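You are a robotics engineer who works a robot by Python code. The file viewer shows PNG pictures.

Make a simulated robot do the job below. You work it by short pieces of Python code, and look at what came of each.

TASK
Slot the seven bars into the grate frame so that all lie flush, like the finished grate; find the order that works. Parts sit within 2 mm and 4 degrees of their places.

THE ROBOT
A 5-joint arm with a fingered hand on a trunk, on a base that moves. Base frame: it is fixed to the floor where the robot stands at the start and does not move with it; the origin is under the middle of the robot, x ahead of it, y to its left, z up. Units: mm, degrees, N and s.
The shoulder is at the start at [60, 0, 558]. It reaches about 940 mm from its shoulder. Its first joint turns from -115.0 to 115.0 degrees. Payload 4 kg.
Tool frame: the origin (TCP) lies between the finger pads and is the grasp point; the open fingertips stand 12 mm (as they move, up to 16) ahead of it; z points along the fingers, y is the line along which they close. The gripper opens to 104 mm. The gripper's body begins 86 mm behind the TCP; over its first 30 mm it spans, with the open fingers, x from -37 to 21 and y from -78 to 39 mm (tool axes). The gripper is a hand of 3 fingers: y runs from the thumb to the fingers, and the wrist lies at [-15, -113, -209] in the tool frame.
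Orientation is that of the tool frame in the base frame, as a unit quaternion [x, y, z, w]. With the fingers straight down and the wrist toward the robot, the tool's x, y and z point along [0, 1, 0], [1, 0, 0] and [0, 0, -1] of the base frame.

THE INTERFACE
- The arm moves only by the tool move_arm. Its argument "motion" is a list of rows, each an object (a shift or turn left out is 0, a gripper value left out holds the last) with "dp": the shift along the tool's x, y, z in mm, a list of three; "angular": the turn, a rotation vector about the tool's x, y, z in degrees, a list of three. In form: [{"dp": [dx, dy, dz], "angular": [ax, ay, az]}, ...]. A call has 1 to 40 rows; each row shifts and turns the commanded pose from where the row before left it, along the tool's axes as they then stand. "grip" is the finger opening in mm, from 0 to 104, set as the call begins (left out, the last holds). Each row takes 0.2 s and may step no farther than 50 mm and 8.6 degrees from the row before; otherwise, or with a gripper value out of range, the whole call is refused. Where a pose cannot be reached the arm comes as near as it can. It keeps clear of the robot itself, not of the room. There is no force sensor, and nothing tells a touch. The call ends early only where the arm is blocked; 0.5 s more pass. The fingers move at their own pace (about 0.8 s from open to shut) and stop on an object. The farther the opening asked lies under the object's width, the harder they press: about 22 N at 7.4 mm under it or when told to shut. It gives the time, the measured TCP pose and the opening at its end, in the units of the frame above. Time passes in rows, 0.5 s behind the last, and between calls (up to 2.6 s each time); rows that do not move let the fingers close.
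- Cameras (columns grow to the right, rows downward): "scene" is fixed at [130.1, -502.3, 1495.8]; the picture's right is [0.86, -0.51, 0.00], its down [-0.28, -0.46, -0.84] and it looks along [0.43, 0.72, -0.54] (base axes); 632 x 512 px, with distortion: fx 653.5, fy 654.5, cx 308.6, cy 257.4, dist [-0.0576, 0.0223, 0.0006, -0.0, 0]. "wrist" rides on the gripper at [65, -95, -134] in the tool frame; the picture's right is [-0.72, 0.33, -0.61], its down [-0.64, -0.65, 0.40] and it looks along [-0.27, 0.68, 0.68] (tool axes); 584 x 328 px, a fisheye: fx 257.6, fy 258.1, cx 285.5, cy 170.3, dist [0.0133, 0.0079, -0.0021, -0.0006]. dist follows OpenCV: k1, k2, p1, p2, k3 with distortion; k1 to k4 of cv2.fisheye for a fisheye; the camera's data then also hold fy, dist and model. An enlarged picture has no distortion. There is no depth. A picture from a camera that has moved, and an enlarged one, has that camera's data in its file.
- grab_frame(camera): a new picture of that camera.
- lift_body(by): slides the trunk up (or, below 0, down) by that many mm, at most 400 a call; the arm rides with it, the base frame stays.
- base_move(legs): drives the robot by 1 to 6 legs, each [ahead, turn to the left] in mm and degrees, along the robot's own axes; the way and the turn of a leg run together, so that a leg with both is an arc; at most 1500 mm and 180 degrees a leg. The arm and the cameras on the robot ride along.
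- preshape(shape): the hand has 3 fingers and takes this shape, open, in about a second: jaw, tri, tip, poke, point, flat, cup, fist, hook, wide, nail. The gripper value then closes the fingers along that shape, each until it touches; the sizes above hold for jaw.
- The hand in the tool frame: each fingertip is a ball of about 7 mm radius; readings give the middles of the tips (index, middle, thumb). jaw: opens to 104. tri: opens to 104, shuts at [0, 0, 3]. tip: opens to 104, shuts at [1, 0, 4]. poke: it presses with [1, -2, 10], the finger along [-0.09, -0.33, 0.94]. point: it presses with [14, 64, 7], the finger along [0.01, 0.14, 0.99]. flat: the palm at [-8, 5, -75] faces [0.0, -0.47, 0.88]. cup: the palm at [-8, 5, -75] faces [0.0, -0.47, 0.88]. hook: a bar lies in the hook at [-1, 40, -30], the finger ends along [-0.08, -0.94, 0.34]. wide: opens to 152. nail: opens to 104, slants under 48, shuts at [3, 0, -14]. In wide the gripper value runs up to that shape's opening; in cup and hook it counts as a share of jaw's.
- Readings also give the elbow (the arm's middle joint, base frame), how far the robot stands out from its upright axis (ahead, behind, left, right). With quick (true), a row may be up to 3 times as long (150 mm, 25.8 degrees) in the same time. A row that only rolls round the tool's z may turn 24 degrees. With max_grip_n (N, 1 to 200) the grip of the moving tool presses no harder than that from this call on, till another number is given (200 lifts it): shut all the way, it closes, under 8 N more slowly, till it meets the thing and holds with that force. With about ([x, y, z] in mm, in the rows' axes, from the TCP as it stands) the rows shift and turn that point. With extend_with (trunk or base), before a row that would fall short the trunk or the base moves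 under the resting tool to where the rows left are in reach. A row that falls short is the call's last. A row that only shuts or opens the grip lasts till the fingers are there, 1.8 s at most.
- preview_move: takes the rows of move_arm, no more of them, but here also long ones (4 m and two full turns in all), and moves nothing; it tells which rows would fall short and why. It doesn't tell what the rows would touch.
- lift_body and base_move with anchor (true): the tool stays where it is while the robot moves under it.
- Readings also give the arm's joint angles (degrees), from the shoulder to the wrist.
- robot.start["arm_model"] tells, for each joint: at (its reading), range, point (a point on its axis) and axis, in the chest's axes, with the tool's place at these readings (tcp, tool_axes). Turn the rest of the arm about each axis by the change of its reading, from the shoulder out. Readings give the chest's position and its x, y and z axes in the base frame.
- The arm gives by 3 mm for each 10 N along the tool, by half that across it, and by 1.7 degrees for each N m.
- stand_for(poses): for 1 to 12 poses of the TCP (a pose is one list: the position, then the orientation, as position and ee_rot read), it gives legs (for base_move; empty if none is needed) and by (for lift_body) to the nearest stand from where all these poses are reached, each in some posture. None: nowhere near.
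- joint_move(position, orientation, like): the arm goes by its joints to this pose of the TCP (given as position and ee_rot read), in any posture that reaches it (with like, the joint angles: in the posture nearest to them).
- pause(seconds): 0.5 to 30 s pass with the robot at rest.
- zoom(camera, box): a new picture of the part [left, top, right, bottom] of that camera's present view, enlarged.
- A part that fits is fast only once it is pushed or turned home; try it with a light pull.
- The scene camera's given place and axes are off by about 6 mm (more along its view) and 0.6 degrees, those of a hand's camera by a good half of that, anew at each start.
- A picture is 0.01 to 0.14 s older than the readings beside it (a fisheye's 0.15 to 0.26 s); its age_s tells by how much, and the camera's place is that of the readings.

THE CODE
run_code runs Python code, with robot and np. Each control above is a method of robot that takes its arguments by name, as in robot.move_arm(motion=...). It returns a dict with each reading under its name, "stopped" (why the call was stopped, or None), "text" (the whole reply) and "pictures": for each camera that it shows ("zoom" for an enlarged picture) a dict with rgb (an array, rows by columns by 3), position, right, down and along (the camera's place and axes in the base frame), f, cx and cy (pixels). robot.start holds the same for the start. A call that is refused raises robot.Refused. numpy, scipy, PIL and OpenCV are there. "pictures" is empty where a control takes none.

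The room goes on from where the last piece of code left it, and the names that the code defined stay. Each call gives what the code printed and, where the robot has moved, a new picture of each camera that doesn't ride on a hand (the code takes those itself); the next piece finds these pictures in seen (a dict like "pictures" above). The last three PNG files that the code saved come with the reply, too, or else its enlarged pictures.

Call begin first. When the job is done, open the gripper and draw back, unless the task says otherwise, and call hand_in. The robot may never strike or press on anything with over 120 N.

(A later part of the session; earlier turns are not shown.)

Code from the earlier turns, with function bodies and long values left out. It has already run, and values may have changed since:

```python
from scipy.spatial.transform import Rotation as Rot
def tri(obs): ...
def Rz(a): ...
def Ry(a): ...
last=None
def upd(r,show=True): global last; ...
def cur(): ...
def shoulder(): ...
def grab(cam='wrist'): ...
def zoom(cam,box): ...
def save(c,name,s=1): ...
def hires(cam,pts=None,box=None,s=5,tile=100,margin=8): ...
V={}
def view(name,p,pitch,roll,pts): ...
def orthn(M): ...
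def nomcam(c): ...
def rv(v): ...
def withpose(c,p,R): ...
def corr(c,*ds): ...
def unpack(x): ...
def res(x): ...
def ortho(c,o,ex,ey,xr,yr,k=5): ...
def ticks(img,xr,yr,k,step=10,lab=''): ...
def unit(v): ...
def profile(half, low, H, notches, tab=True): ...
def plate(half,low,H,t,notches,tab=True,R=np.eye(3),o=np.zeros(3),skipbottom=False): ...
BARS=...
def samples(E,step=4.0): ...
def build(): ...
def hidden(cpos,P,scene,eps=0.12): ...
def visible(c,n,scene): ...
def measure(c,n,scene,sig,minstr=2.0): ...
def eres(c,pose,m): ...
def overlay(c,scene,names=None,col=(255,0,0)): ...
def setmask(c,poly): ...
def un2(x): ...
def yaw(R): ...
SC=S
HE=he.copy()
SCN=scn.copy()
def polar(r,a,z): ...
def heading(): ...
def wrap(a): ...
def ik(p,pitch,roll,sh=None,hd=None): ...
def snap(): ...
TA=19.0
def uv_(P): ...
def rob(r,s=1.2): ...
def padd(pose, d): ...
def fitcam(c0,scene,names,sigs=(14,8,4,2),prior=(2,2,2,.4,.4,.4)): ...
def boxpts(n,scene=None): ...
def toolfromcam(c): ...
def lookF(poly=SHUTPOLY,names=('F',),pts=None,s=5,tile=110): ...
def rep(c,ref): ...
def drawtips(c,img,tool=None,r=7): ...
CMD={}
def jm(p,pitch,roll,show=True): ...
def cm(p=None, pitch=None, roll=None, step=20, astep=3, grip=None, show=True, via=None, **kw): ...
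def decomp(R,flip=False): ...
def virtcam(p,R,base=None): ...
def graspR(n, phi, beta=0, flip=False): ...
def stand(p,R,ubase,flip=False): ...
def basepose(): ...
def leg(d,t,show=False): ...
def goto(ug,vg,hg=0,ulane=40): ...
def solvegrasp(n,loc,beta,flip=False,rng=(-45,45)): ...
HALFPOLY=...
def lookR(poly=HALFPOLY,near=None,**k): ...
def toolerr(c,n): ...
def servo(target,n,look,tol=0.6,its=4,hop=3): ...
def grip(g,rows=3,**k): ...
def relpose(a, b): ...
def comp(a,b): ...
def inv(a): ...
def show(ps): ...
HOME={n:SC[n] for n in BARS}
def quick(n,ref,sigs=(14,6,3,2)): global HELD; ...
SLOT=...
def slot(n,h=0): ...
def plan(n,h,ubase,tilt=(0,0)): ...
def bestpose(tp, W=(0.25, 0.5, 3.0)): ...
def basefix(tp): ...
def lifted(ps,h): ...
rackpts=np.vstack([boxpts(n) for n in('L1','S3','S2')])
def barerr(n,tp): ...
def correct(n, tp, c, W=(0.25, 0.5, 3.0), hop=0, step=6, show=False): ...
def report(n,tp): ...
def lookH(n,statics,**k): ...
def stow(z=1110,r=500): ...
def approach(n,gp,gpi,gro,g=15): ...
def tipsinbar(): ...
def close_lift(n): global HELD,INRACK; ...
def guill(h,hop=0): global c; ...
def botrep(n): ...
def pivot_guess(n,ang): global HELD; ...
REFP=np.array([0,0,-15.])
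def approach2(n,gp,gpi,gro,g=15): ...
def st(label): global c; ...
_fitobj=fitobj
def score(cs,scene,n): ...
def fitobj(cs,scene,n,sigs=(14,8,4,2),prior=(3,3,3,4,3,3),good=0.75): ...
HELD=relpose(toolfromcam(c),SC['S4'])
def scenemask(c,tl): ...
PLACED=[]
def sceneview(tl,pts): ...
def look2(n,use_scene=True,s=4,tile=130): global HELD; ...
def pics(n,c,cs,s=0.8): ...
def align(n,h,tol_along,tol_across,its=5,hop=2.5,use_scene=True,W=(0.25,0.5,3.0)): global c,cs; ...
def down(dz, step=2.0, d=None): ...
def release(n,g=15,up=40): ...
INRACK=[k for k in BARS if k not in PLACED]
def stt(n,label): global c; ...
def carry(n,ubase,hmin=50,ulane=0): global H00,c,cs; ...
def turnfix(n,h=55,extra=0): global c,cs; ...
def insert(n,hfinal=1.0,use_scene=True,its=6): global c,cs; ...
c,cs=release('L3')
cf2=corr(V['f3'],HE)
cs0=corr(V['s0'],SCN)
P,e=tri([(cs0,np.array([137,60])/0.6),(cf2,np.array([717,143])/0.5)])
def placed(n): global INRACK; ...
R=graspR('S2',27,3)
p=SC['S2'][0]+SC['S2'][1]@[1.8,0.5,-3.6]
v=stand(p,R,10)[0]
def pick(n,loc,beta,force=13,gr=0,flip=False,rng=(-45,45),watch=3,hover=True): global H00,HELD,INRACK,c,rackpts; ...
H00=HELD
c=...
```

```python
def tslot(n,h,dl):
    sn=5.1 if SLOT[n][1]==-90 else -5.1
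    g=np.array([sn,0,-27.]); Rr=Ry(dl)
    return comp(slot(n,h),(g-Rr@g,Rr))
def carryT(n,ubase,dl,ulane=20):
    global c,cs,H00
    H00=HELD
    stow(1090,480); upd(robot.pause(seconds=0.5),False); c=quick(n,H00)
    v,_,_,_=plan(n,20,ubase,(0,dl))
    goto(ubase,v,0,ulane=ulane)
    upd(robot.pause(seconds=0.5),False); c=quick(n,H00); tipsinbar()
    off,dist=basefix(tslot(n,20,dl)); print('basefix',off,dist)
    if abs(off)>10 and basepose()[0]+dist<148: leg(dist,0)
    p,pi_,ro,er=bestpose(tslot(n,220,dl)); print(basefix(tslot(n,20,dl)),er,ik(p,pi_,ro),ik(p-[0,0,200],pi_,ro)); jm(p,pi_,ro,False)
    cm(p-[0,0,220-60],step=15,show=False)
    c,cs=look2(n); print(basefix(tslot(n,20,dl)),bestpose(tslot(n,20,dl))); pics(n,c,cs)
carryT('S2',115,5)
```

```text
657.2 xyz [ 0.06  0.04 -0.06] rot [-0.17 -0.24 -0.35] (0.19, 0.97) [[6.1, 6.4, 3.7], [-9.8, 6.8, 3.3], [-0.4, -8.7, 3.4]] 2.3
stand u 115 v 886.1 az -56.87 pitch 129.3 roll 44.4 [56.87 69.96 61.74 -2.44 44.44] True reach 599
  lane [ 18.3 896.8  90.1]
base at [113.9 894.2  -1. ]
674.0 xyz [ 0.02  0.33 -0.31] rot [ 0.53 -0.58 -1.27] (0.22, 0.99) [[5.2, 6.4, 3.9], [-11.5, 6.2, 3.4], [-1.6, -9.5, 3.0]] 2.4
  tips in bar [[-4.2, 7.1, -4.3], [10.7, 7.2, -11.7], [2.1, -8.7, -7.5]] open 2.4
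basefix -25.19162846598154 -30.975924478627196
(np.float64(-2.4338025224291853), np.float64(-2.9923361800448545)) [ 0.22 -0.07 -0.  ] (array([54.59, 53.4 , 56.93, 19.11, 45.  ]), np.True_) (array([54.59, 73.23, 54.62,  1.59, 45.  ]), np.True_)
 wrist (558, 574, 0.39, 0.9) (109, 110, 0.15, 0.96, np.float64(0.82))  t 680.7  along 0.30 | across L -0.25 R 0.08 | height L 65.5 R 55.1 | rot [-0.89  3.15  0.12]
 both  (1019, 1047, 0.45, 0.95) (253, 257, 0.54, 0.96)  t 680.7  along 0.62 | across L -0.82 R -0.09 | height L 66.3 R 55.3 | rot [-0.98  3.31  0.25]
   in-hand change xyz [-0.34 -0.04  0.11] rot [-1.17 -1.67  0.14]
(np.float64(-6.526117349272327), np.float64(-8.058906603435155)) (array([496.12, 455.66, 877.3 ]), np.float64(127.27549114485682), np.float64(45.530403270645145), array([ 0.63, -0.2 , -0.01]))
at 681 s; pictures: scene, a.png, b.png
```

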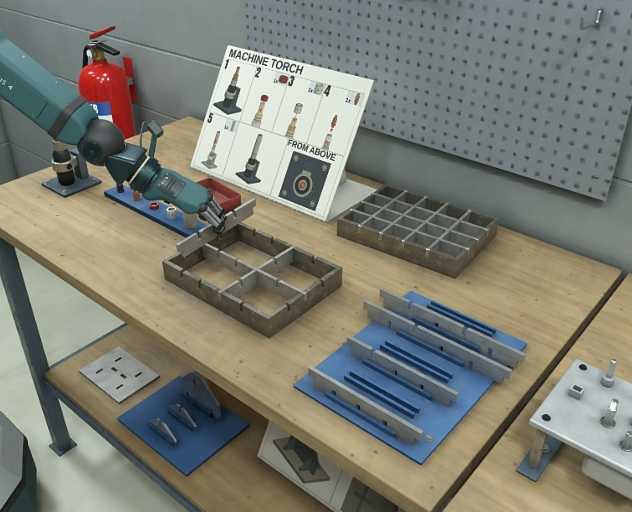

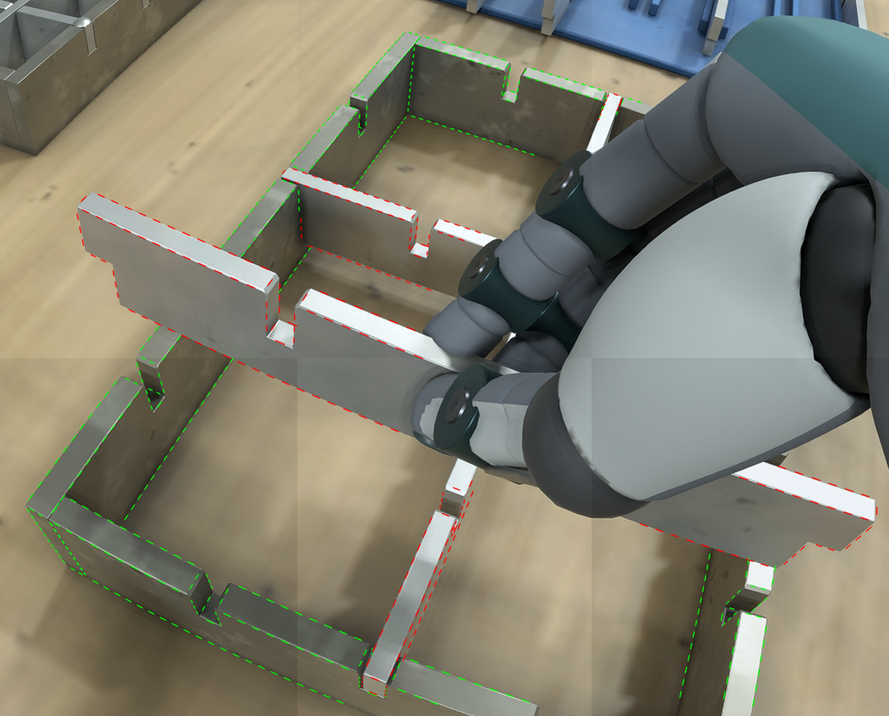

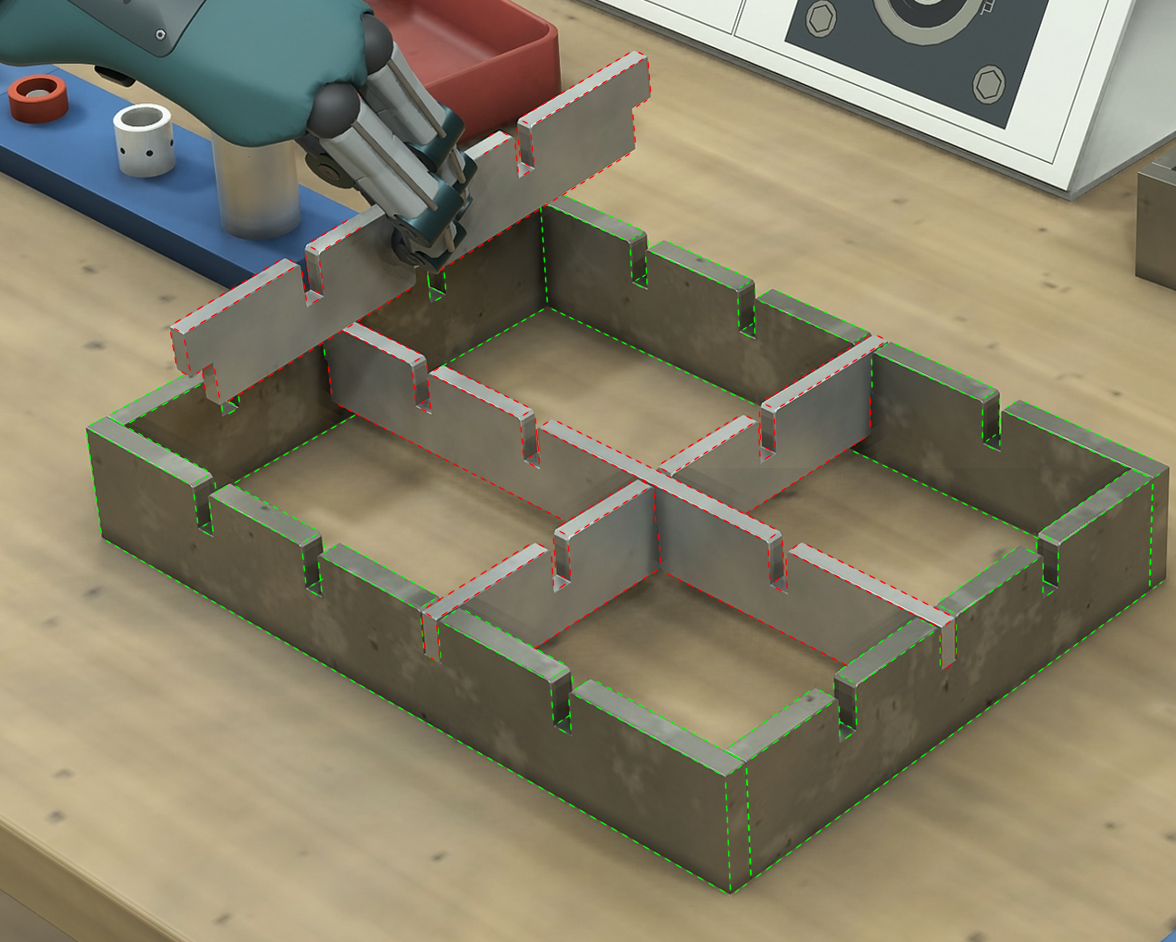

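```python
def terr(n):
    e=relpose(slot(n),SC[n]); sn=5.1 if SLOT[n][1]==-90 else -5.1
    pts=np.array([[-91,0,-15],[sn,0,-15],[91,0,-15.],[sn,0,-27]]); d=pts@e[1].T+e[0]-pts
    tips=[(slot(n)[1].T@(comp(SC[n],inv(HELD))[0]+comp(SC[n],inv(HELD))[1]@np.array(t)-slot(n)[0])).round(1).tolist() for t in last['fingertips']]
    print('   T: along(mouth) %.2f | across %s | height %s | tilt %s | tips %s'%(d[3,0],d[:3,1],d[:3,2],Rot.from_matrix(e[1]).as_rotvec(degrees=True),tips))
    return d
def alignT(n,h,dl,tol_along,tol_across,its=6,hop=2.5,use_scene=True):
    global c,cs
    for it in range(its+1):
        d=terr(n)
        if abs(d[3,0])<tol_along and np.abs(d[:3,1]).max()<tol_across and abs(d[1,2]-h)<1.3: return True
        if it==its: return False
        correct(n,tslot(n,h,dl),c,hop=hop if abs(d[1,2]-h)<3 else 0,step=5)
        c,cs=look2(n,use_scene)
ok=alignT('S2',41,5,0.7,1.0); print(ok)
if ok: ok=alignT('S2',26,5,0.6,0.6); print(ok)
pics('S2',c,cs)
```

```text
T: along(mouth) -0.08 | across [-0.81 -0.44 -0.11] | height [66.07 60.52 55.56] | tilt [-0.98  3.31  0.25] | tips [[-2.8, 6.9, 56.8], [11.5, 7.1, 48.1], [2.7, -8.4, 55.5]]
 wrist (576, 594, 0.39, 0.88) (107, 110, 0.15, 0.95, np.float64(0.8))  t 682.4  along 0.06 | across L 0.68 R 0.54 | height L 48.2 R 33.3 | rot [ 0.45  4.5  -0.06]
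 both  (997, 1023, 0.46, 0.94) (253, 258, 0.54, 0.96)  t 682.4  along 0.27 | across L 0.21 R 0.43 | height L 48.8 R 33.5 | rot [0.3  4.62 0.05]
   in-hand change xyz [-0.11  0.09 -0.15] rot [-0.16 -0.09  0.05]
   T: along(mouth) -0.71 | across [0.21 0.32 0.42] | height [48.46 40.72 33.8 ] | tilt [0.3  4.62 0.05] | tips [[-2.7, 7.4, 37.5], [11.3, 7.7, 28.4], [2.7, -7.9, 35.7]]
 wrist (573, 593, 0.38, 0.9) (109, 110, 0.17, 0.94, np.float64(0.79))  t 683.7  along 1.50 | across L 0.72 R 0.46 | height L 48.7 R 33.2 | rot [ 0.82  4.68 -0.11]
 both  (996, 1018, 0.47, 0.94) (252, 256, 0.56, 0.95)  t 683.7  along 1.78 | across L 0.22 R 0.38 | height L 49.3 R 33.3 | rot [0.68 4.83 0.02]
   in-hand change xyz [0.06 0.02 0.01] rot [-0.04 -0.01  0.04]
   T: along(mouth) 0.75 | across [0.22 0.3  0.38] | height [48.94 40.84 33.6 ] | tilt [0.68 4.83 0.02] | tips [[-1.2, 7.3, 37.7], [12.8, 7.6, 28.6], [4.2, -8.0, 35.8]]
 wrist (576, 593, 0.38, 0.88) (107, 110, 0.16, 0.97, np.float64(0.81))  t 684.8  along 1.04 | across L 0.02 R -0.35 | height L 49.0 R 33.7 | rot [ 0.82  4.63 -0.14]
 both  (987, 1013, 0.46, 0.95) (252, 257, 0.54, 0.97)  t 684.8  along 1.25 | across L -0.49 R -0.34 | height L 49.6 R 33.6 | rot [0.67 4.82 0.02]
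   in-hand change xyz [-0.05  0.04 -0.1 ] rot [ 0.01 -0.06 -0.05]
   T: along(mouth) 0.23 | across [-0.49 -0.41 -0.34] | height [49.29 41.21 33.98] | tilt [0.67 4.82 0.02] | tips [[-1.7, 6.6, 38.2], [12.3, 6.9, 29.0], [3.7, -8.7, 36.2]]
True
   T: along(mouth) 0.23 | across [-0.49 -0.41 -0.34] | height [49.29 41.21 33.98] | tilt [0.67 4.82 0.02] | tips [[-1.7, 6.6, 38.2], [12.3, 6.9, 29.0], [3.7, -8.7, 36.2]]
 wrist (604, 621, 0.4, 0.88) (109, 110, 0.14, 0.96, np.float64(0.82))  t 686.5  along -0.04 | across L 1.10 R 0.71 | height L 32.9 R 17.6 | rot [ 0.19  4.63 -0.12]
 both  (988, 1012, 0.45, 0.94) (247, 250, 0.5, 0.96)  t 686.5  along 0.17 | across L 0.58 R 0.71 | height L 33.6 R 17.6 | rot [0.05 4.82 0.04]
   in-hand change xyz [-0.02  0.01  0.05] rot [-0.59  0.   -0.01]
   T: along(mouth) -0.85 | across [0.58 0.65 0.71] | height [33.26 25.18 17.95] | tilt [0.05 4.82 0.04] | tips [[-2.7, 7.8, 22.1], [11.3, 8.1, 13.0], [2.6, -7.5, 20.2]]
 wrist (604, 620, 0.39, 0.88) (109, 112, 0.14, 0.95, np.float64(0.79))  t 687.8  along 0.88 | across L 2.60 R -2.04 | height L 33.7 R 21.7 | rot [ 0.56  3.63 -1.42]
 both  (999, 1018, 0.42, 0.94) (248, 254, 0.51, 0.95)  t 687.8  along 1.15 | across L 2.05 R -1.99 | height L 34.4 R 21.6 | rot [ 0.44  3.86 -1.23]
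   in-hand change xyz [-0.27 -0.04 -0.02] rot [ 0.43 -0.93 -1.24]
   T: along(mouth) 0.32 | across [ 1.96 -0.08 -1.91] | height [34.13 27.64 21.85] | tilt [ 0.44  3.86 -1.23] | tips [[-1.7, 7.1, 24.5], [12.3, 7.3, 15.8], [3.6, -8.2, 22.6]]
 wrist (588, 603, 0.41, 0.88) (110, 112, 0.15, 0.95, np.float64(0.81))  t 689.1  along 0.17 | across L 0.97 R -1.11 | height L 33.6 R 18.9 | rot [ 2.71  4.4  -0.73]
 both  (987, 1012, 0.45, 0.94) (253, 256, 0.54, 0.92)  t 689.1  along 0.50 | across L 0.13 R -0.81 | height L 34.5 R 18.6 | rot [ 2.6   4.81 -0.39]
   in-hand change xyz [ 0.12 -0.02 -0.01] rot [ 0.03  0.65 -0.03]
   T: along(mouth) -0.53 | across [ 0.11 -0.37 -0.79] | height [34.19 26.11 18.89] | tilt [ 2.6   4.81 -0.39] | tips [[-2.4, 6.2, 23.3], [11.6, 6.9, 14.6], [2.4, -8.6, 18.5]]
 wrist (590, 606, 0.39, 0.9) (107, 109, 0.19, 0.96, np.float64(0.78))  t 690.4  along 0.99 | across L -1.53 R 1.19 | height L 31.4 R 21.1 | rot [2.65 3.13 0.75]
 both  (990, 1015, 0.45, 0.94) (249, 253, 0.51, 0.94)  t 690.4  along 1.21 | across L -1.90 R 1.22 | height L 31.8 R 21.1 | rot [2.47 3.27 0.87]
   in-hand change xyz [-0.37 -0.08 -0.07] rot [-0.   -0.94  1.04]
   T: along(mouth) 0.51 | across [-1.83 -0.25  1.15] | height [31.61 26.16 21.29] | tilt [2.47 3.27 0.87] | tips [[-2.2, 6.8, 24.0], [12.2, 7.8, 15.1], [3.2, -8.5, 18.5]]
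 wrist (601, 617, 0.42, 0.88) (108, 109, 0.15, 0.94, np.float64(0.81))  t 691.7  along 0.80 | across L 0.23 R 1.11 | height L 29.1 R 21.0 | rot [1.98 2.43 0.22]
 both  (984, 1010, 0.44, 0.94) (245, 249, 0.55, 0.96)  t 691.7  along 1.08 | across L -0.38 R 1.15 | height L 29.8 R 21.0 | rot [1.83 2.65 0.42]
   in-hand change xyz [-0.44 -0.1  -0.06] rot [-0.37 -1.71  0.48]
   T: along(mouth) 0.52 | across [-0.35  0.43  1.12] | height [29.6  25.17 21.2 ] | tilt [1.83 2.65 0.42] | tips [[-1.9, 7.8, 23.0], [12.3, 8.6, 13.9], [3.1, -7.6, 17.6]]
 wrist (593, 612, 0.38, 0.9) (108, 109, 0.15, 0.96, np.float64(0.81))  t 692.8  along 1.16 | across L -1.67 R 0.95 | height L 33.8 R 20.5 | rot [2.8  4.06 0.69]
 both  (995, 1017, 0.44, 0.94) (248, 252, 0.51, 0.96)  t 692.8  along 1.37 | across L -2.13 R 0.99 | height L 34.4 R 20.4 | rot [2.6  4.22 0.85]
   in-hand change xyz [ 0.16  0.07 -0.19] rot [-0.08  0.27  0.85]
   T: along(mouth) 0.46 | across [-2.06 -0.48  0.93] | height [34.06 27.02 20.72] | tilt [2.6  4.22 0.85] | tips [[-1.4, 6.6, 25.4], [12.6, 7.4, 15.9], [3.4, -8.7, 19.6]]
False
at 693 s; pictures: scene, a.png, b.png
```

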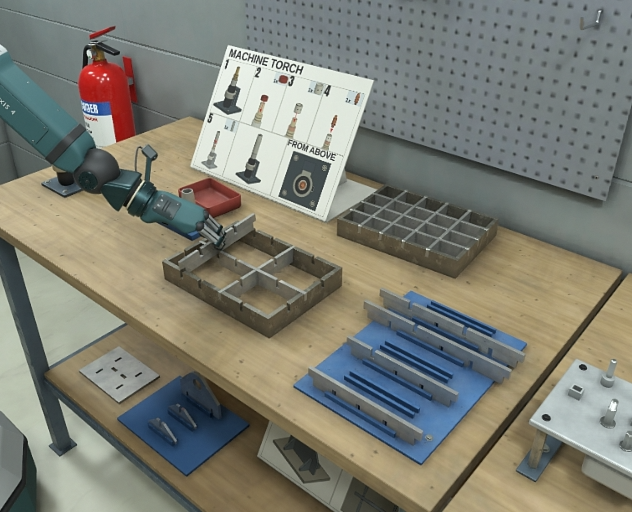

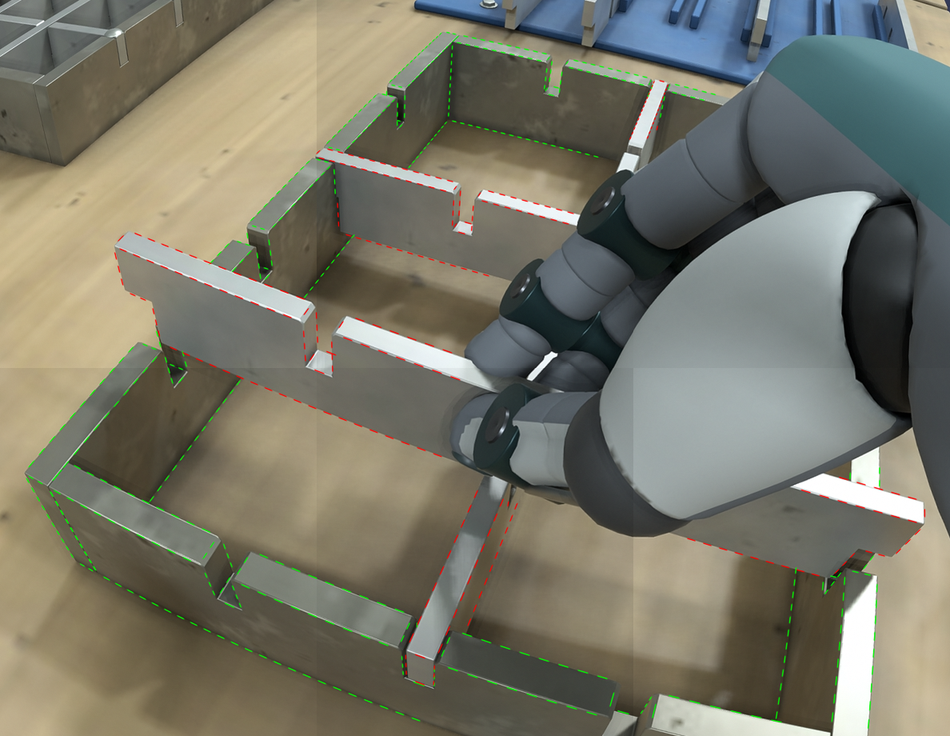

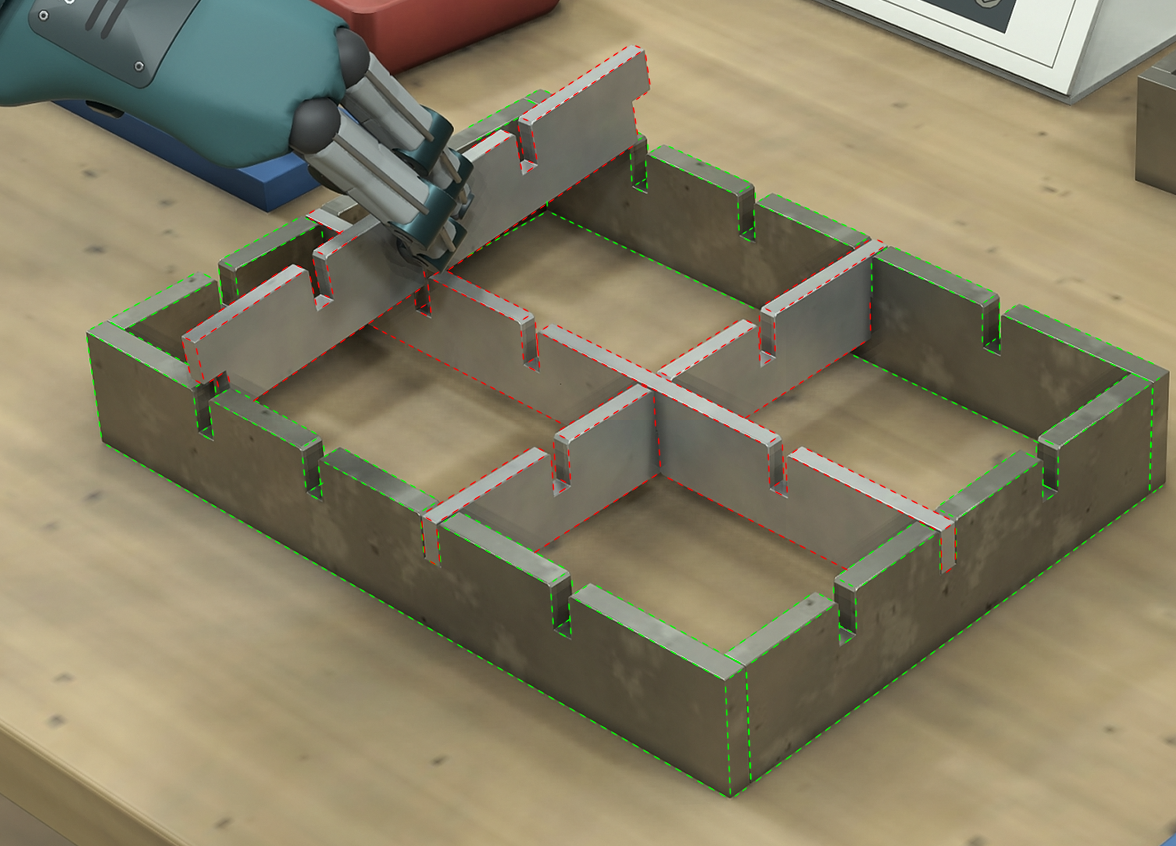

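```python
OFFS=[]
def note_off():
    tl=toolfromcam(c); OFFS.append(np.r_[tl[0]-CMD['p'],Rot.from_matrix(tl[1]@CMD['R'].T).as_rotvec(degrees=True)])
def correct2(n,tp,W=(0.25,0.5,3.0),hop=0,step=5):
    o=np.mean(OFFS[-4:],axis=0); dR=rv(o[3:]); rt=HELD[0]+HELD[1]@REFP
    tp2=(tp[0]+tp[1]@REFP-o[:3]-dR.T@tp[1]@REFP-(dR@CMD['R']-CMD['R'])@rt, dR.T@tp[1])
    p,pi_,ro,er=bestpose(tp2,W); cm(p,pi_,ro,via=[p+[0,0,hop]] if hop else None,step=step,show=False); return er
FIXSH={}
_shoulder=shoulder
def shoulder():
    # one shoulder estimate per base stand, so that reading noise does not shake the commands
    if 'list' not in FIXSH: FIXSH['list']=[]
    s=_shoulder()
    if FIXSH['list'] and np.linalg.norm(s-np.mean(FIXSH['list'],axis=0))>4: FIXSH['list']=[]
    if not any(np.allclose(s,x) for x in FIXSH['list']): FIXSH['list'].append(s)
    return np.mean(FIXSH['list'],axis=0)
_leg=leg
def leg(d,t,show=False):
    _leg(d,t,show); FIXSH['list']=[]; OFFS.clear()
def biased(n,h,dl,al):
    tp=tslot(n,h,dl); return (tp[0]+slot(n)[1][:,0]*al,tp[1])
def goT(n,h,dl,al,hop=0,use_scene=True):
    global c,cs
    er=correct2(n,biased(n,h,dl,al),hop=hop); c,cs=look2(n,use_scene); note_off(); return terr(n)
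def rebase(n,dl,h=50,use_scene=True,tol=8):
    global c,cs
    cm(CMD['p']+[0,0,max(0,h+15-terr(n)[1,2])],step=8,show=False); c,cs=look2(n,False)
    off,dist=basefix(tslot(n,20,dl)); print('basefix',off,dist)
    if abs(off)>tol and basepose()[0]+dist<148:
        leg(dist,0); p,pi_,ro,er=bestpose(tslot(n,h+15,dl)); print(er,ik(p-[0,0,50],pi_,ro)); jm(p,pi_,ro,False); c,cs=look2(n,use_scene)
    OFFS.clear(); note_off()
rebase('S2',5)
d=goT('S2',50,5,-0.6); d=goT('S2',42,5,-0.6); d=goT('S2',34,5,-0.6)
print(np.array(OFFS)); pics('S2',c,cs)
```

```text
T: along(mouth) 0.46 | across [-2.06 -0.48  0.93] | height [34.06 27.02 20.72] | tilt [2.6  4.22 0.85] | tips [[-1.4, 6.6, 25.4], [12.6, 7.4, 15.9], [3.4, -8.7, 19.6]]
 wrist (510, 523, 0.4, 0.89) (108, 109, 0.13, 0.96, np.float64(0.82))  t 694.8  along 1.28 | across L -0.09 R -2.21 | height L 72.2 R 56.9 | rot [ 3.07  4.61 -0.76]
   in-hand change xyz [ 0.04  0.08 -0.27] rot [ 0.54  0.27 -1.6 ]
basefix -33.471865242781995 -42.3620578202944
[-0.13  0.04  0.  ] (array([52.11, 78.37, 46.88,  0.83, 48.71]), np.True_)
 wrist (518, 526, 0.39, 0.89) (107, 109, 0.18, 0.98, np.float64(0.83))  t 697.4  along 0.30 | across L -2.58 R 5.88 | height L 77.1 R 53.4 | rot [0.96 7.18 2.5 ]
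 both  (1041, 1067, 0.47, 0.94) (250, 255, 0.52, 0.96)  t 697.4  along 0.67 | across L -3.14 R 5.76 | height L 77.8 R 53.6 | rot [0.9  7.35 2.64]
   in-hand change xyz [ 0.77 -0.09 -0.17] rot [0.82 2.51 2.61]
 wrist (612, 630, 0.43, 0.85) (107, 109, 0.18, 0.94, np.float64(0.81))  t 699.2  along 1.01 | across L 2.14 R -3.32 | height L 57.6 R 43.4 | rot [-5.83  4.35 -1.43]
 both  (995, 1020, 0.46, 0.93) (245, 250, 0.53, 0.94)  t 699.2  along 1.30 | across L 1.72 R -3.55 | height L 58.2 R 43.8 | rot [-5.96  4.43 -1.36]
   in-hand change xyz [-0.08 -0.05  0.36] rot [-1.09 -2.02 -1.64]
   T: along(mouth) 0.35 | across [ 1.61 -1.06 -3.44] | height [57.92 50.63 44.12] | tilt [-5.96  4.43 -1.36] | tips [[-1.8, 8.9, 46.4], [11.7, 7.9, 38.1], [3.6, -8.3, 45.5]]
 wrist (598, 611, 0.43, 0.86) (107, 109, 0.18, 0.96, np.float64(0.83))  t 700.5  along 0.25 | across L -0.15 R -0.50 | height L 49.9 R 32.3 | rot [-2.15  5.33 -0.01]
 both  (999, 1022, 0.42, 0.94) (247, 253, 0.49, 0.96)  t 700.5  along 0.48 | across L -0.56 R -0.63 | height L 50.5 R 32.5 | rot [-2.29  5.44  0.09]
   in-hand change xyz [-0.09  0.07 -0.08] rot [-0.16 -0.14  0.01]
   T: along(mouth) -0.68 | across [-0.56 -0.6  -0.63] | height [50.09 40.99 32.85] | tilt [-2.29  5.44  0.09] | tips [[-2.6, 8.4, 37.6], [10.8, 8.2, 29.0], [3.1, -8.5, 35.5]]
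 wrist (601, 621, 0.42, 0.87) (107, 109, 0.14, 0.94, np.float64(0.79))  t 701.8  along 0.09 | across L 0.21 R -0.08 | height L 43.7 R 25.4 | rot [-1.85  5.52  0.  ]
 both  (1006, 1030, 0.46, 0.95) (247, 253, 0.5, 0.96)  t 701.8  along 0.38 | across L -0.30 R -0.16 | height L 44.4 R 25.5 | rot [-1.99  5.69  0.14]
   in-hand change xyz [ 0.03 -0.01  0.04] rot [-0.04  0.02  0.05]
   T: along(mouth) -0.84 | across [-0.3  -0.22 -0.16] | height [43.98 34.46 25.94] | tilt [-1.99  5.69  0.14] | tips [[-2.6, 8.7, 31.2], [10.7, 8.6, 22.5], [3.1, -8.2, 28.9]]
[[ 0.9  -0.93  0.49 -0.16  0.15  0.05]
 [ 0.33 -0.51  0.75  0.   -0.03 -0.09]
 [ 0.34 -0.2  -0.23  0.12  0.09 -0.05]
 [ 0.53 -0.31  0.86 -0.01 -0.04 -0.05]]
at 702 s; pictures: scene, a.png, b.png
```

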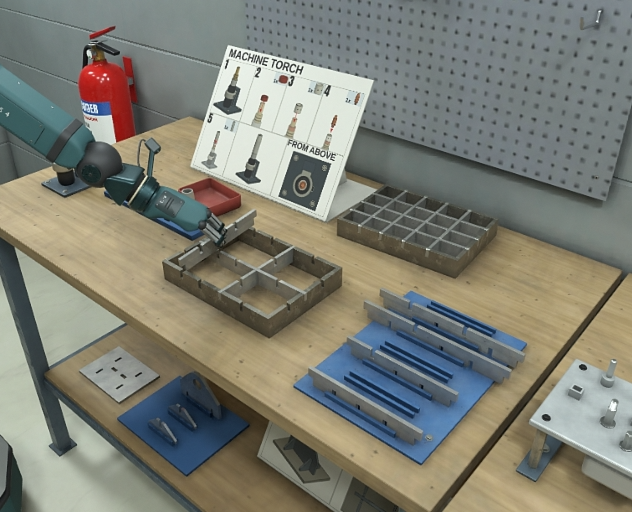

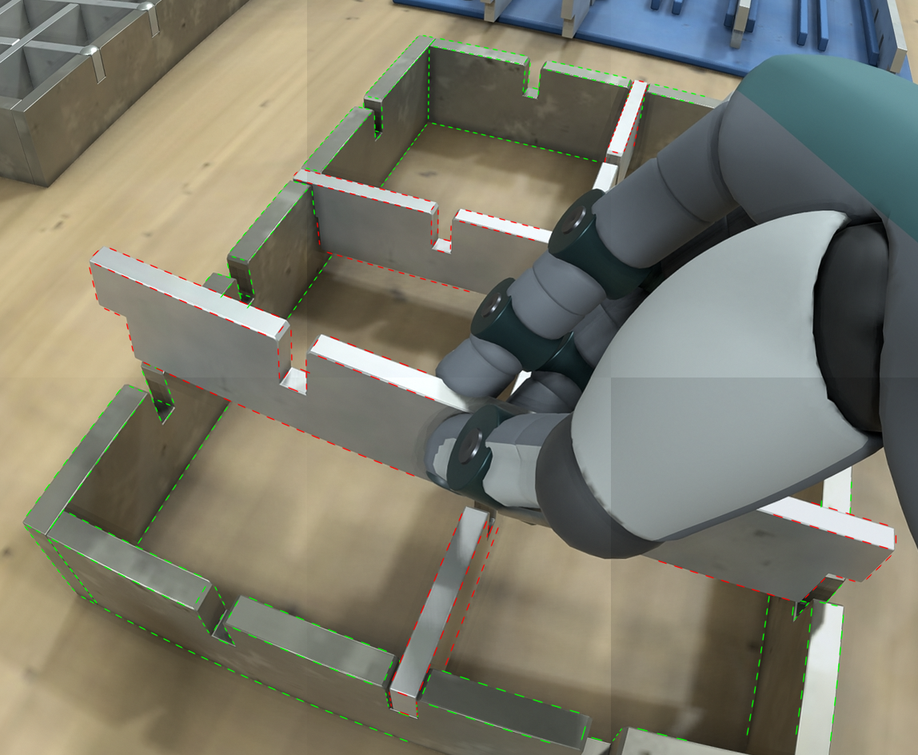

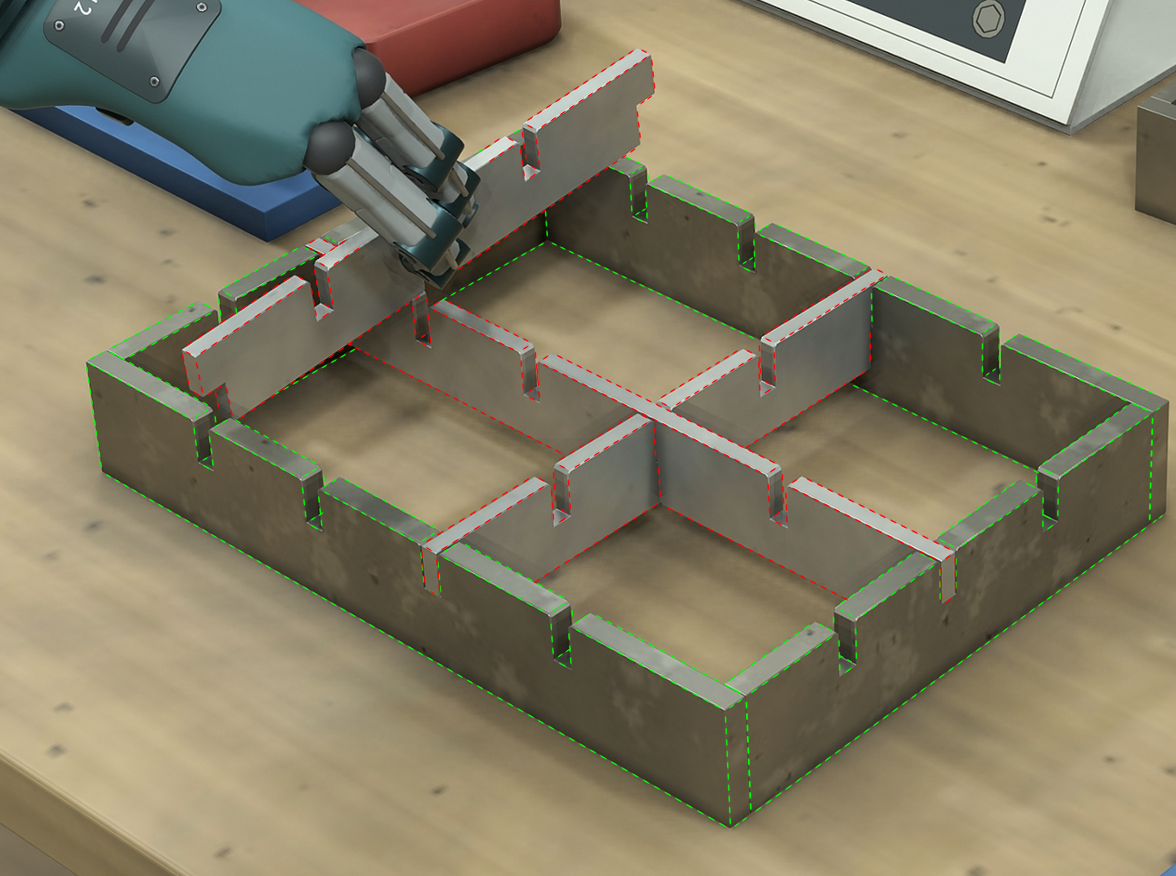

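```python
d=goT('S2',26,5,-0.6)
for it in range(3):
    if np.abs(d[:3,1]).max()<0.9: break
    d=goT('S2',26,5,-0.6,hop=2.5)
if np.abs(d[:3,1]).max()<0.9:
    d=goT('S2',19,5,-0.3)
pics('S2',c,cs)
```

```text
wrist (611, 637, 0.46, 0.88) (108, 109, 0.17, 0.97, np.float64(0.84))  t 703.2  along 0.89 | across L 0.69 R 0.34 | height L 35.0 R 17.8 | rot [-0.68  5.2  -0.07]
 both  (977, 1007, 0.42, 0.94) (245, 248, 0.52, 0.97)  t 703.2  along 1.14 | across L 0.17 R 0.44 | height L 35.7 R 17.6 | rot [-0.81  5.46  0.12]
   in-hand change xyz [-0.02 -0.03 -0.13] rot [ 1.12 -0.24  0.06]
   T: along(mouth) -0.02 | across [0.17 0.31 0.43] | height [35.33 26.19 18.02] | tilt [-0.81  5.46  0.12] | tips [[-1.9, 8.9, 23.0], [11.5, 8.9, 14.3], [3.8, -7.9, 20.7]]
 wrist (635, 652, 0.45, 0.87) (106, 107, 0.17, 0.94, np.float64(0.82))  t 704.5  along 0.11 | across L 1.26 R 0.25 | height L 27.9 R 11.1 | rot [-1.52  5.05 -0.24]
 both  (954, 984, 0.45, 0.94) (234, 238, 0.48, 0.95)  t 704.5  along 0.38 | across L 0.76 R 0.24 | height L 28.5 R 11.2 | rot [-1.62  5.25 -0.08]
   in-hand change xyz [ 0.   -0.15  0.13] rot [-0.39  0.14 -0.24]
   T: along(mouth) -0.74 | across [0.75 0.49 0.25] | height [28.18 19.39 11.52] | tilt [-1.62  5.25 -0.08] | tips [[-2.7, 7.7, 17.0], [11.3, 8.4, 7.3], [3.0, -7.4, 13.9]]
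at 704 s; pictures: scene, a.png, b.png
```

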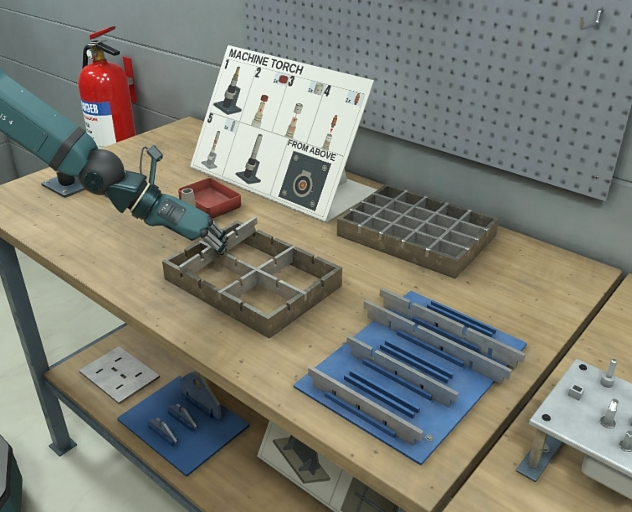

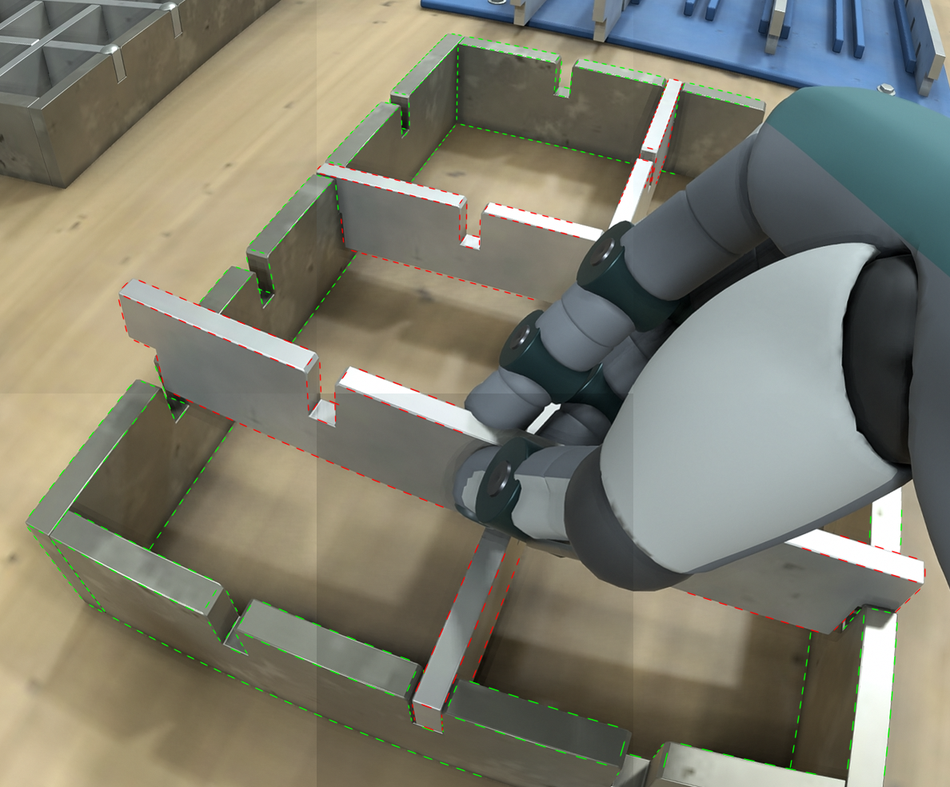

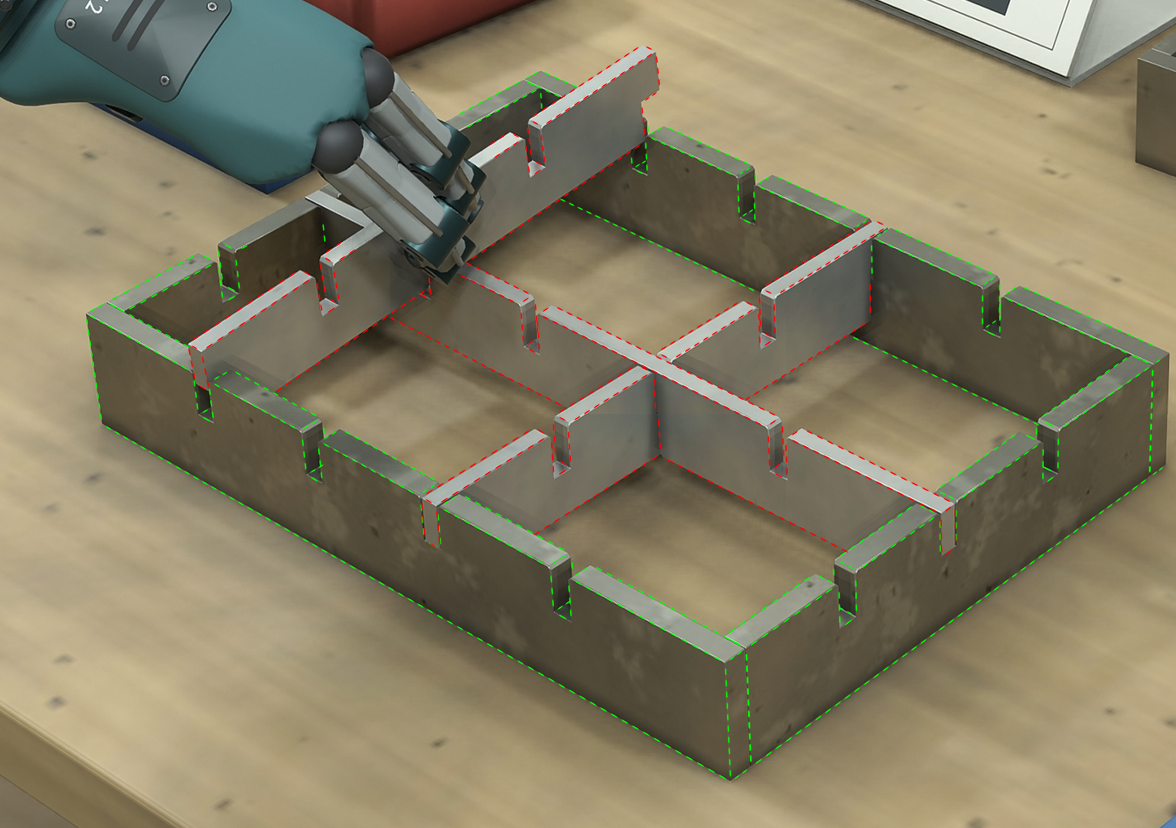

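```python
for it in range(4):
    d=goT('S2',19,5,0.15,hop=1.6)
    good=abs(d[3,0]-0.2)<0.55 and abs(d[1,1])<0.6 and d[2,2]<13.5
    if good: break
print(good)
def peek(n,guess_h):
    # where the bar lies now that it is (nearly) free of the hand
    upd(robot.pause(seconds=0.5),False); pts=boxpts('F')
    c=hires('wrist',pts,s=4,tile=130); setmask(c,HALFPOLY); c=corr(c,HE); c['fl']=c['rgb'].astype(np.float32)
    SC[n]=slot(n,0); c=fitcam(c,SC,['F']); cams=[c]
    cs=sceneview(toolfromcam(c),pts)
    if len(visible(cs,'F',SC))>60: cs=fitcam(cs,SC,['F'],sigs=(3,2),prior=(1,1,1,.05,.05,.05)); cams.append(cs)
    best=None
    for hl,hr in guess_h:
        hl_=130 if n[0]=='L' else 95
        SC[n]=comp(slot(n,(hl+hr)/2),(np.zeros(3),Ry(np.degrees((hl-hr)/(2*hl_)))))
        ps,info=_fitobj(cams,SC,n,(12,6,3,2)); SC[n]=ps; s=score(cams,SC,n)
        if best is None or s>best[0]: best=(s,ps,info)
        if s>0.65: break
    SC[n]=best[1]; print(' peek',round(best[0],2),best[2][:4],end=''); report(n,slot(n)); return c,cs
GUESS=[(0,0),(15,15),(15,0),(0,15),(8,8),(28,11),(11,28),(22,5),(5,22),(8,0),(0,8),(30,0),(0,30)]
if good:
    upd(robot.move_arm(motion=[{'dp':[0,0,0]}]*5,max_grip_n=1.5)); print(last['fingertips'])
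    c,cs=peek('S2',GUESS)
pics('S2',c,cs)
```

```text
wrist (632, 655, 0.42, 0.89) (106, 107, 0.15, 0.94, np.float64(0.81))  t 705.5  along 1.12 | across L 0.80 R -0.09 | height L 27.4 R 11.5 | rot [-0.93  4.8  -0.23]
 both  (956, 983, 0.45, 0.93) (233, 238, 0.48, 0.96)  t 705.5  along 1.32 | across L 0.47 R -0.18 | height L 27.8 R 11.6 | rot [-1.06  4.89 -0.15]
   in-hand change xyz [-0.13  0.15 -0.21] rot [ 0.22 -0.66 -0.08]
   T: along(mouth) 0.28 | across [ 0.45  0.12 -0.17] | height [27.45 19.27 11.95] | tilt [-1.06  4.89 -0.15] | tips [[-1.0, 8.7, 16.6], [12.3, 7.8, 7.4], [4.0, -8.1, 13.9]]
True
t 707.0 pos [494.1, 454.6, 877.1] grip 0.1 q [52.2, 71.6, 58.8, -3.4, 50.0] base [-249.3, 858.4, 18.1] chest [-251.0, 860.5, 1157.0] stop None
[[6.0, 5.0, 3.8], [-11.2, 4.3, 3.7], [0.6, -7.0, 3.2]]
 peek 0.71 (219, 229, 0.42, 0.97)  t 707.5  along 0.19 | across L 0.30 R 0.06 | height L -0.1 R 0.1 | rot [ 0.27 -0.05 -0.07]
at 707 s; pictures: scene, a.png, b.png
```

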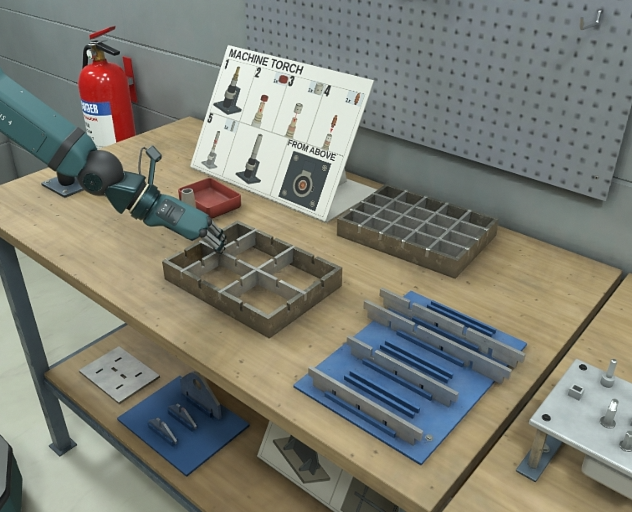

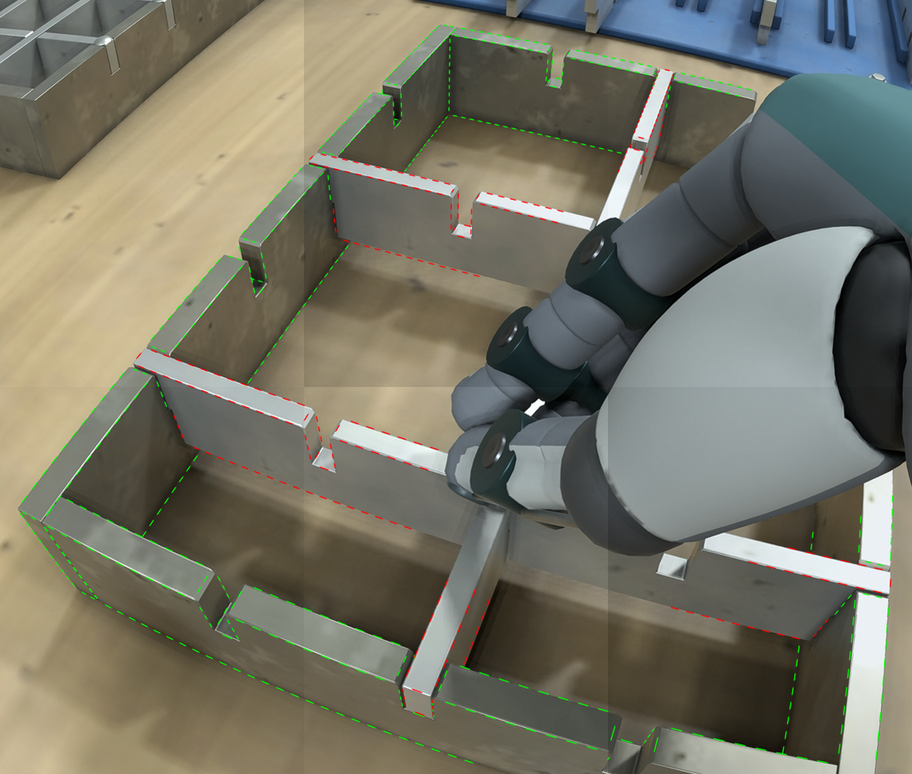

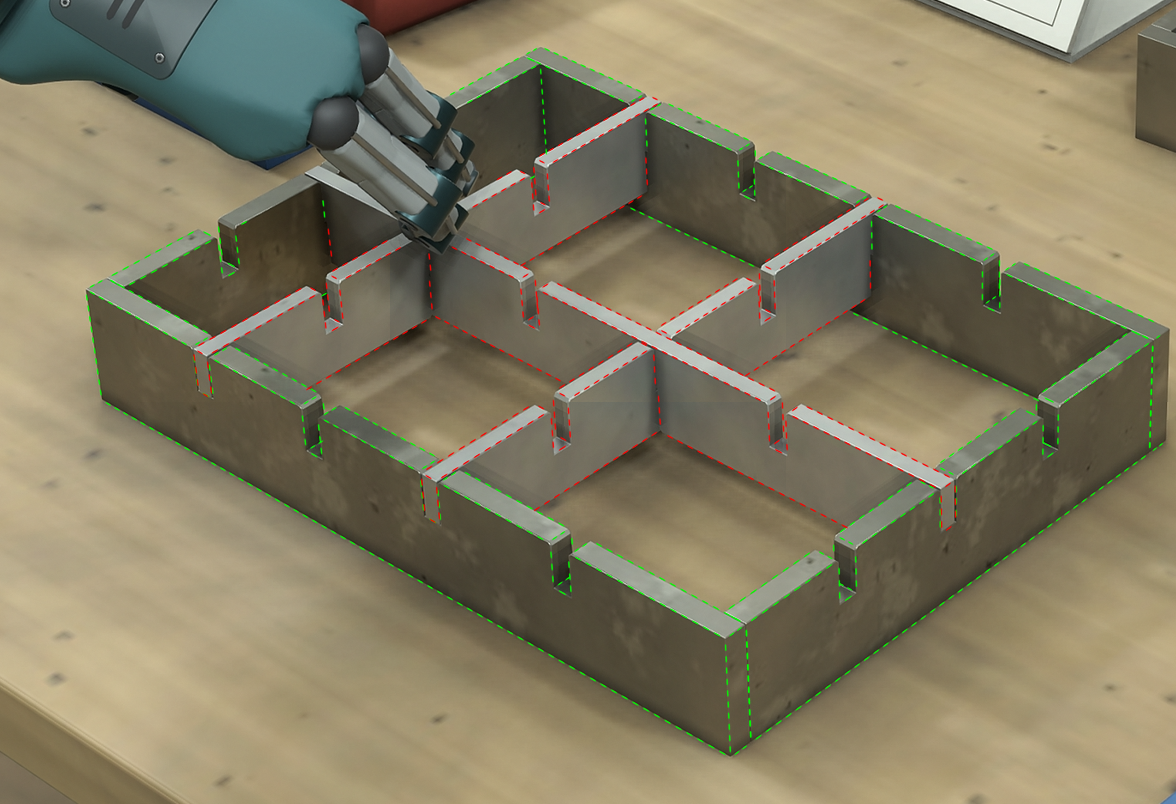

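```python
cm(CMD['p']+[0,0,40],step=8,show=False); grip(15,3); placed('S2')
cm([CMD['p'][0],CMD['p'][1],1090],step=20,show=False)
cm(polar(480,heading()-20,1100),143,0,step=25,astep=4,show=False)
for phi in(-8,8):
    R=graspR('L2',phi,3,True); p=SC['L2'][0]+SC['L2'][1]@[1.5,-0.5,-3]; v,az,pi_,ro=stand(p,R,130,True); print(phi,v,az-TA,pi_,ro)
    for zs in(1157,1240):
        sh=Rz(TA)@np.array([190,v,zs]); print([ik(p+[0,0,h],pi_,ro,sh,TA)[0].round() for h in(0,60,140)])
R=graspR('L2',-8,3,True); v=stand(p,R,130,True)[0]
goto(130,v,0,ulane=20)
```

```text
t 710.4 pos [495.2, 455.1, 915.2] grip 15.7 q [52.2, 66.8, 61.6, -1.3, 50.0] base [-249.3, 858.4, 18.1] chest [-251.0, 860.5, 1157.0] stop None
  tips [[5.9, 14.4, 4.0], [-10.9, 13.7, 3.7], [-0.1, -15.4, 3.8]]
-8 -58.1314990567825 -9.394367846752544 220.6600044598964 167.66677856328437
[array([  9.,  81.,  34., 105., 168.]), array([  9.,  74.,  38., 109., 168.]), array([  9.,  67.,  38., 116., 168.])]
[array([  9.,  94.,  23., 104., 168.]), array([  9.,  84.,  32., 104., 168.]), array([  9.,  75.,  37., 109., 168.])]
8 -217.5039152727142 9.440330735154276 220.6600044598964 -167.66677856328437
[array([  -9.,   82.,   34.,  105., -168.]), array([  -9.,   75.,   37.,  109., -168.]), array([  -9.,   68.,   38.,  115., -168.])]
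[array([  -9.,   95.,   21.,  104., -168.]), array([  -9.,   85.,   31.,  104., -168.]), array([  -9.,   75.,   37.,  108., -168.])]
  lane [ -8.7 -43.2 -93.1]
  lane [ 21.5 -59.1 -27.5]
base at [137.4 -56.8   0.6]
at 734 s; pictures: scene
```

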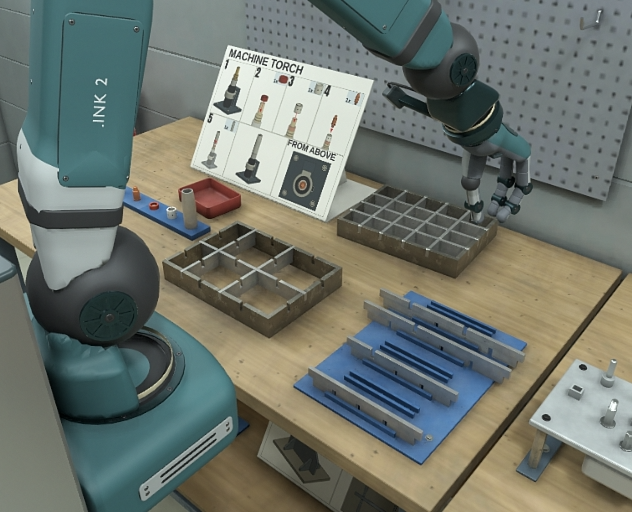

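```python
upd(robot.lift_body(by=40)); FIXSH['list']=[]
gp,gpi,gro=solvegrasp('L2',[1.5,-0.5,-3.2],3,True,(-20,-2))
jm(gp+[0,0,190],160,0)
cm(gp+[0,0,170],180,0,astep=4,show=False)
cm(gp+[0,0,170],180,gro,astep=7,show=False)
cm(gp+[0,0,80],gpi,gro,astep=3)
upd(robot.pause(seconds=0.5),False); c=lookR(); print(c['fit'],toolerr(c,'L2'))
save(drawtips(c,overlay(c,SC,INRACK+['F'])),'a.png',0.7)
```

```text
t 735.5 pos [682.2, 6.9, 1138.6] grip 15.7 q [21.7, 4.3, 123.1, 15.5, 0.0] base [145.1, -9.4, 19.6] chest [145.8, -9.9, 1198.0] stop None
phi -8.3 az -9.7 pitch 220.7 roll 167.2 (array([ 10.33,  85.72,  32.21, 102.77, 167.25]), np.True_) [array([  7.1, -10.2,  -7.6]), array([-10.2, -10.7,  -5.6]), array([ 1.7, 10.9, -6.7])]
t 737.0 pos [727.5, 87.9, 1044.2] grip 15.7 q [12.7, 27.8, 102.9, 29.3, 0.0] base [145.1, -9.5, 19.6] chest [145.4, -10.2, 1198.0] stop None
t 747.1 pos [726.7, 88.2, 932.4] grip 15.7 q [10.3, 69.3, 51.0, 100.4, 167.3] base [145.1, -9.4, 19.6] chest [145.6, -10.0, 1198.0] stop None
(512, 516, 0.29, 0.98) (array([ 1.  , -1.19, -0.41]), array([-0.01, -0.05, -0.09]))
at 748 s; pictures: scene, a.png
```

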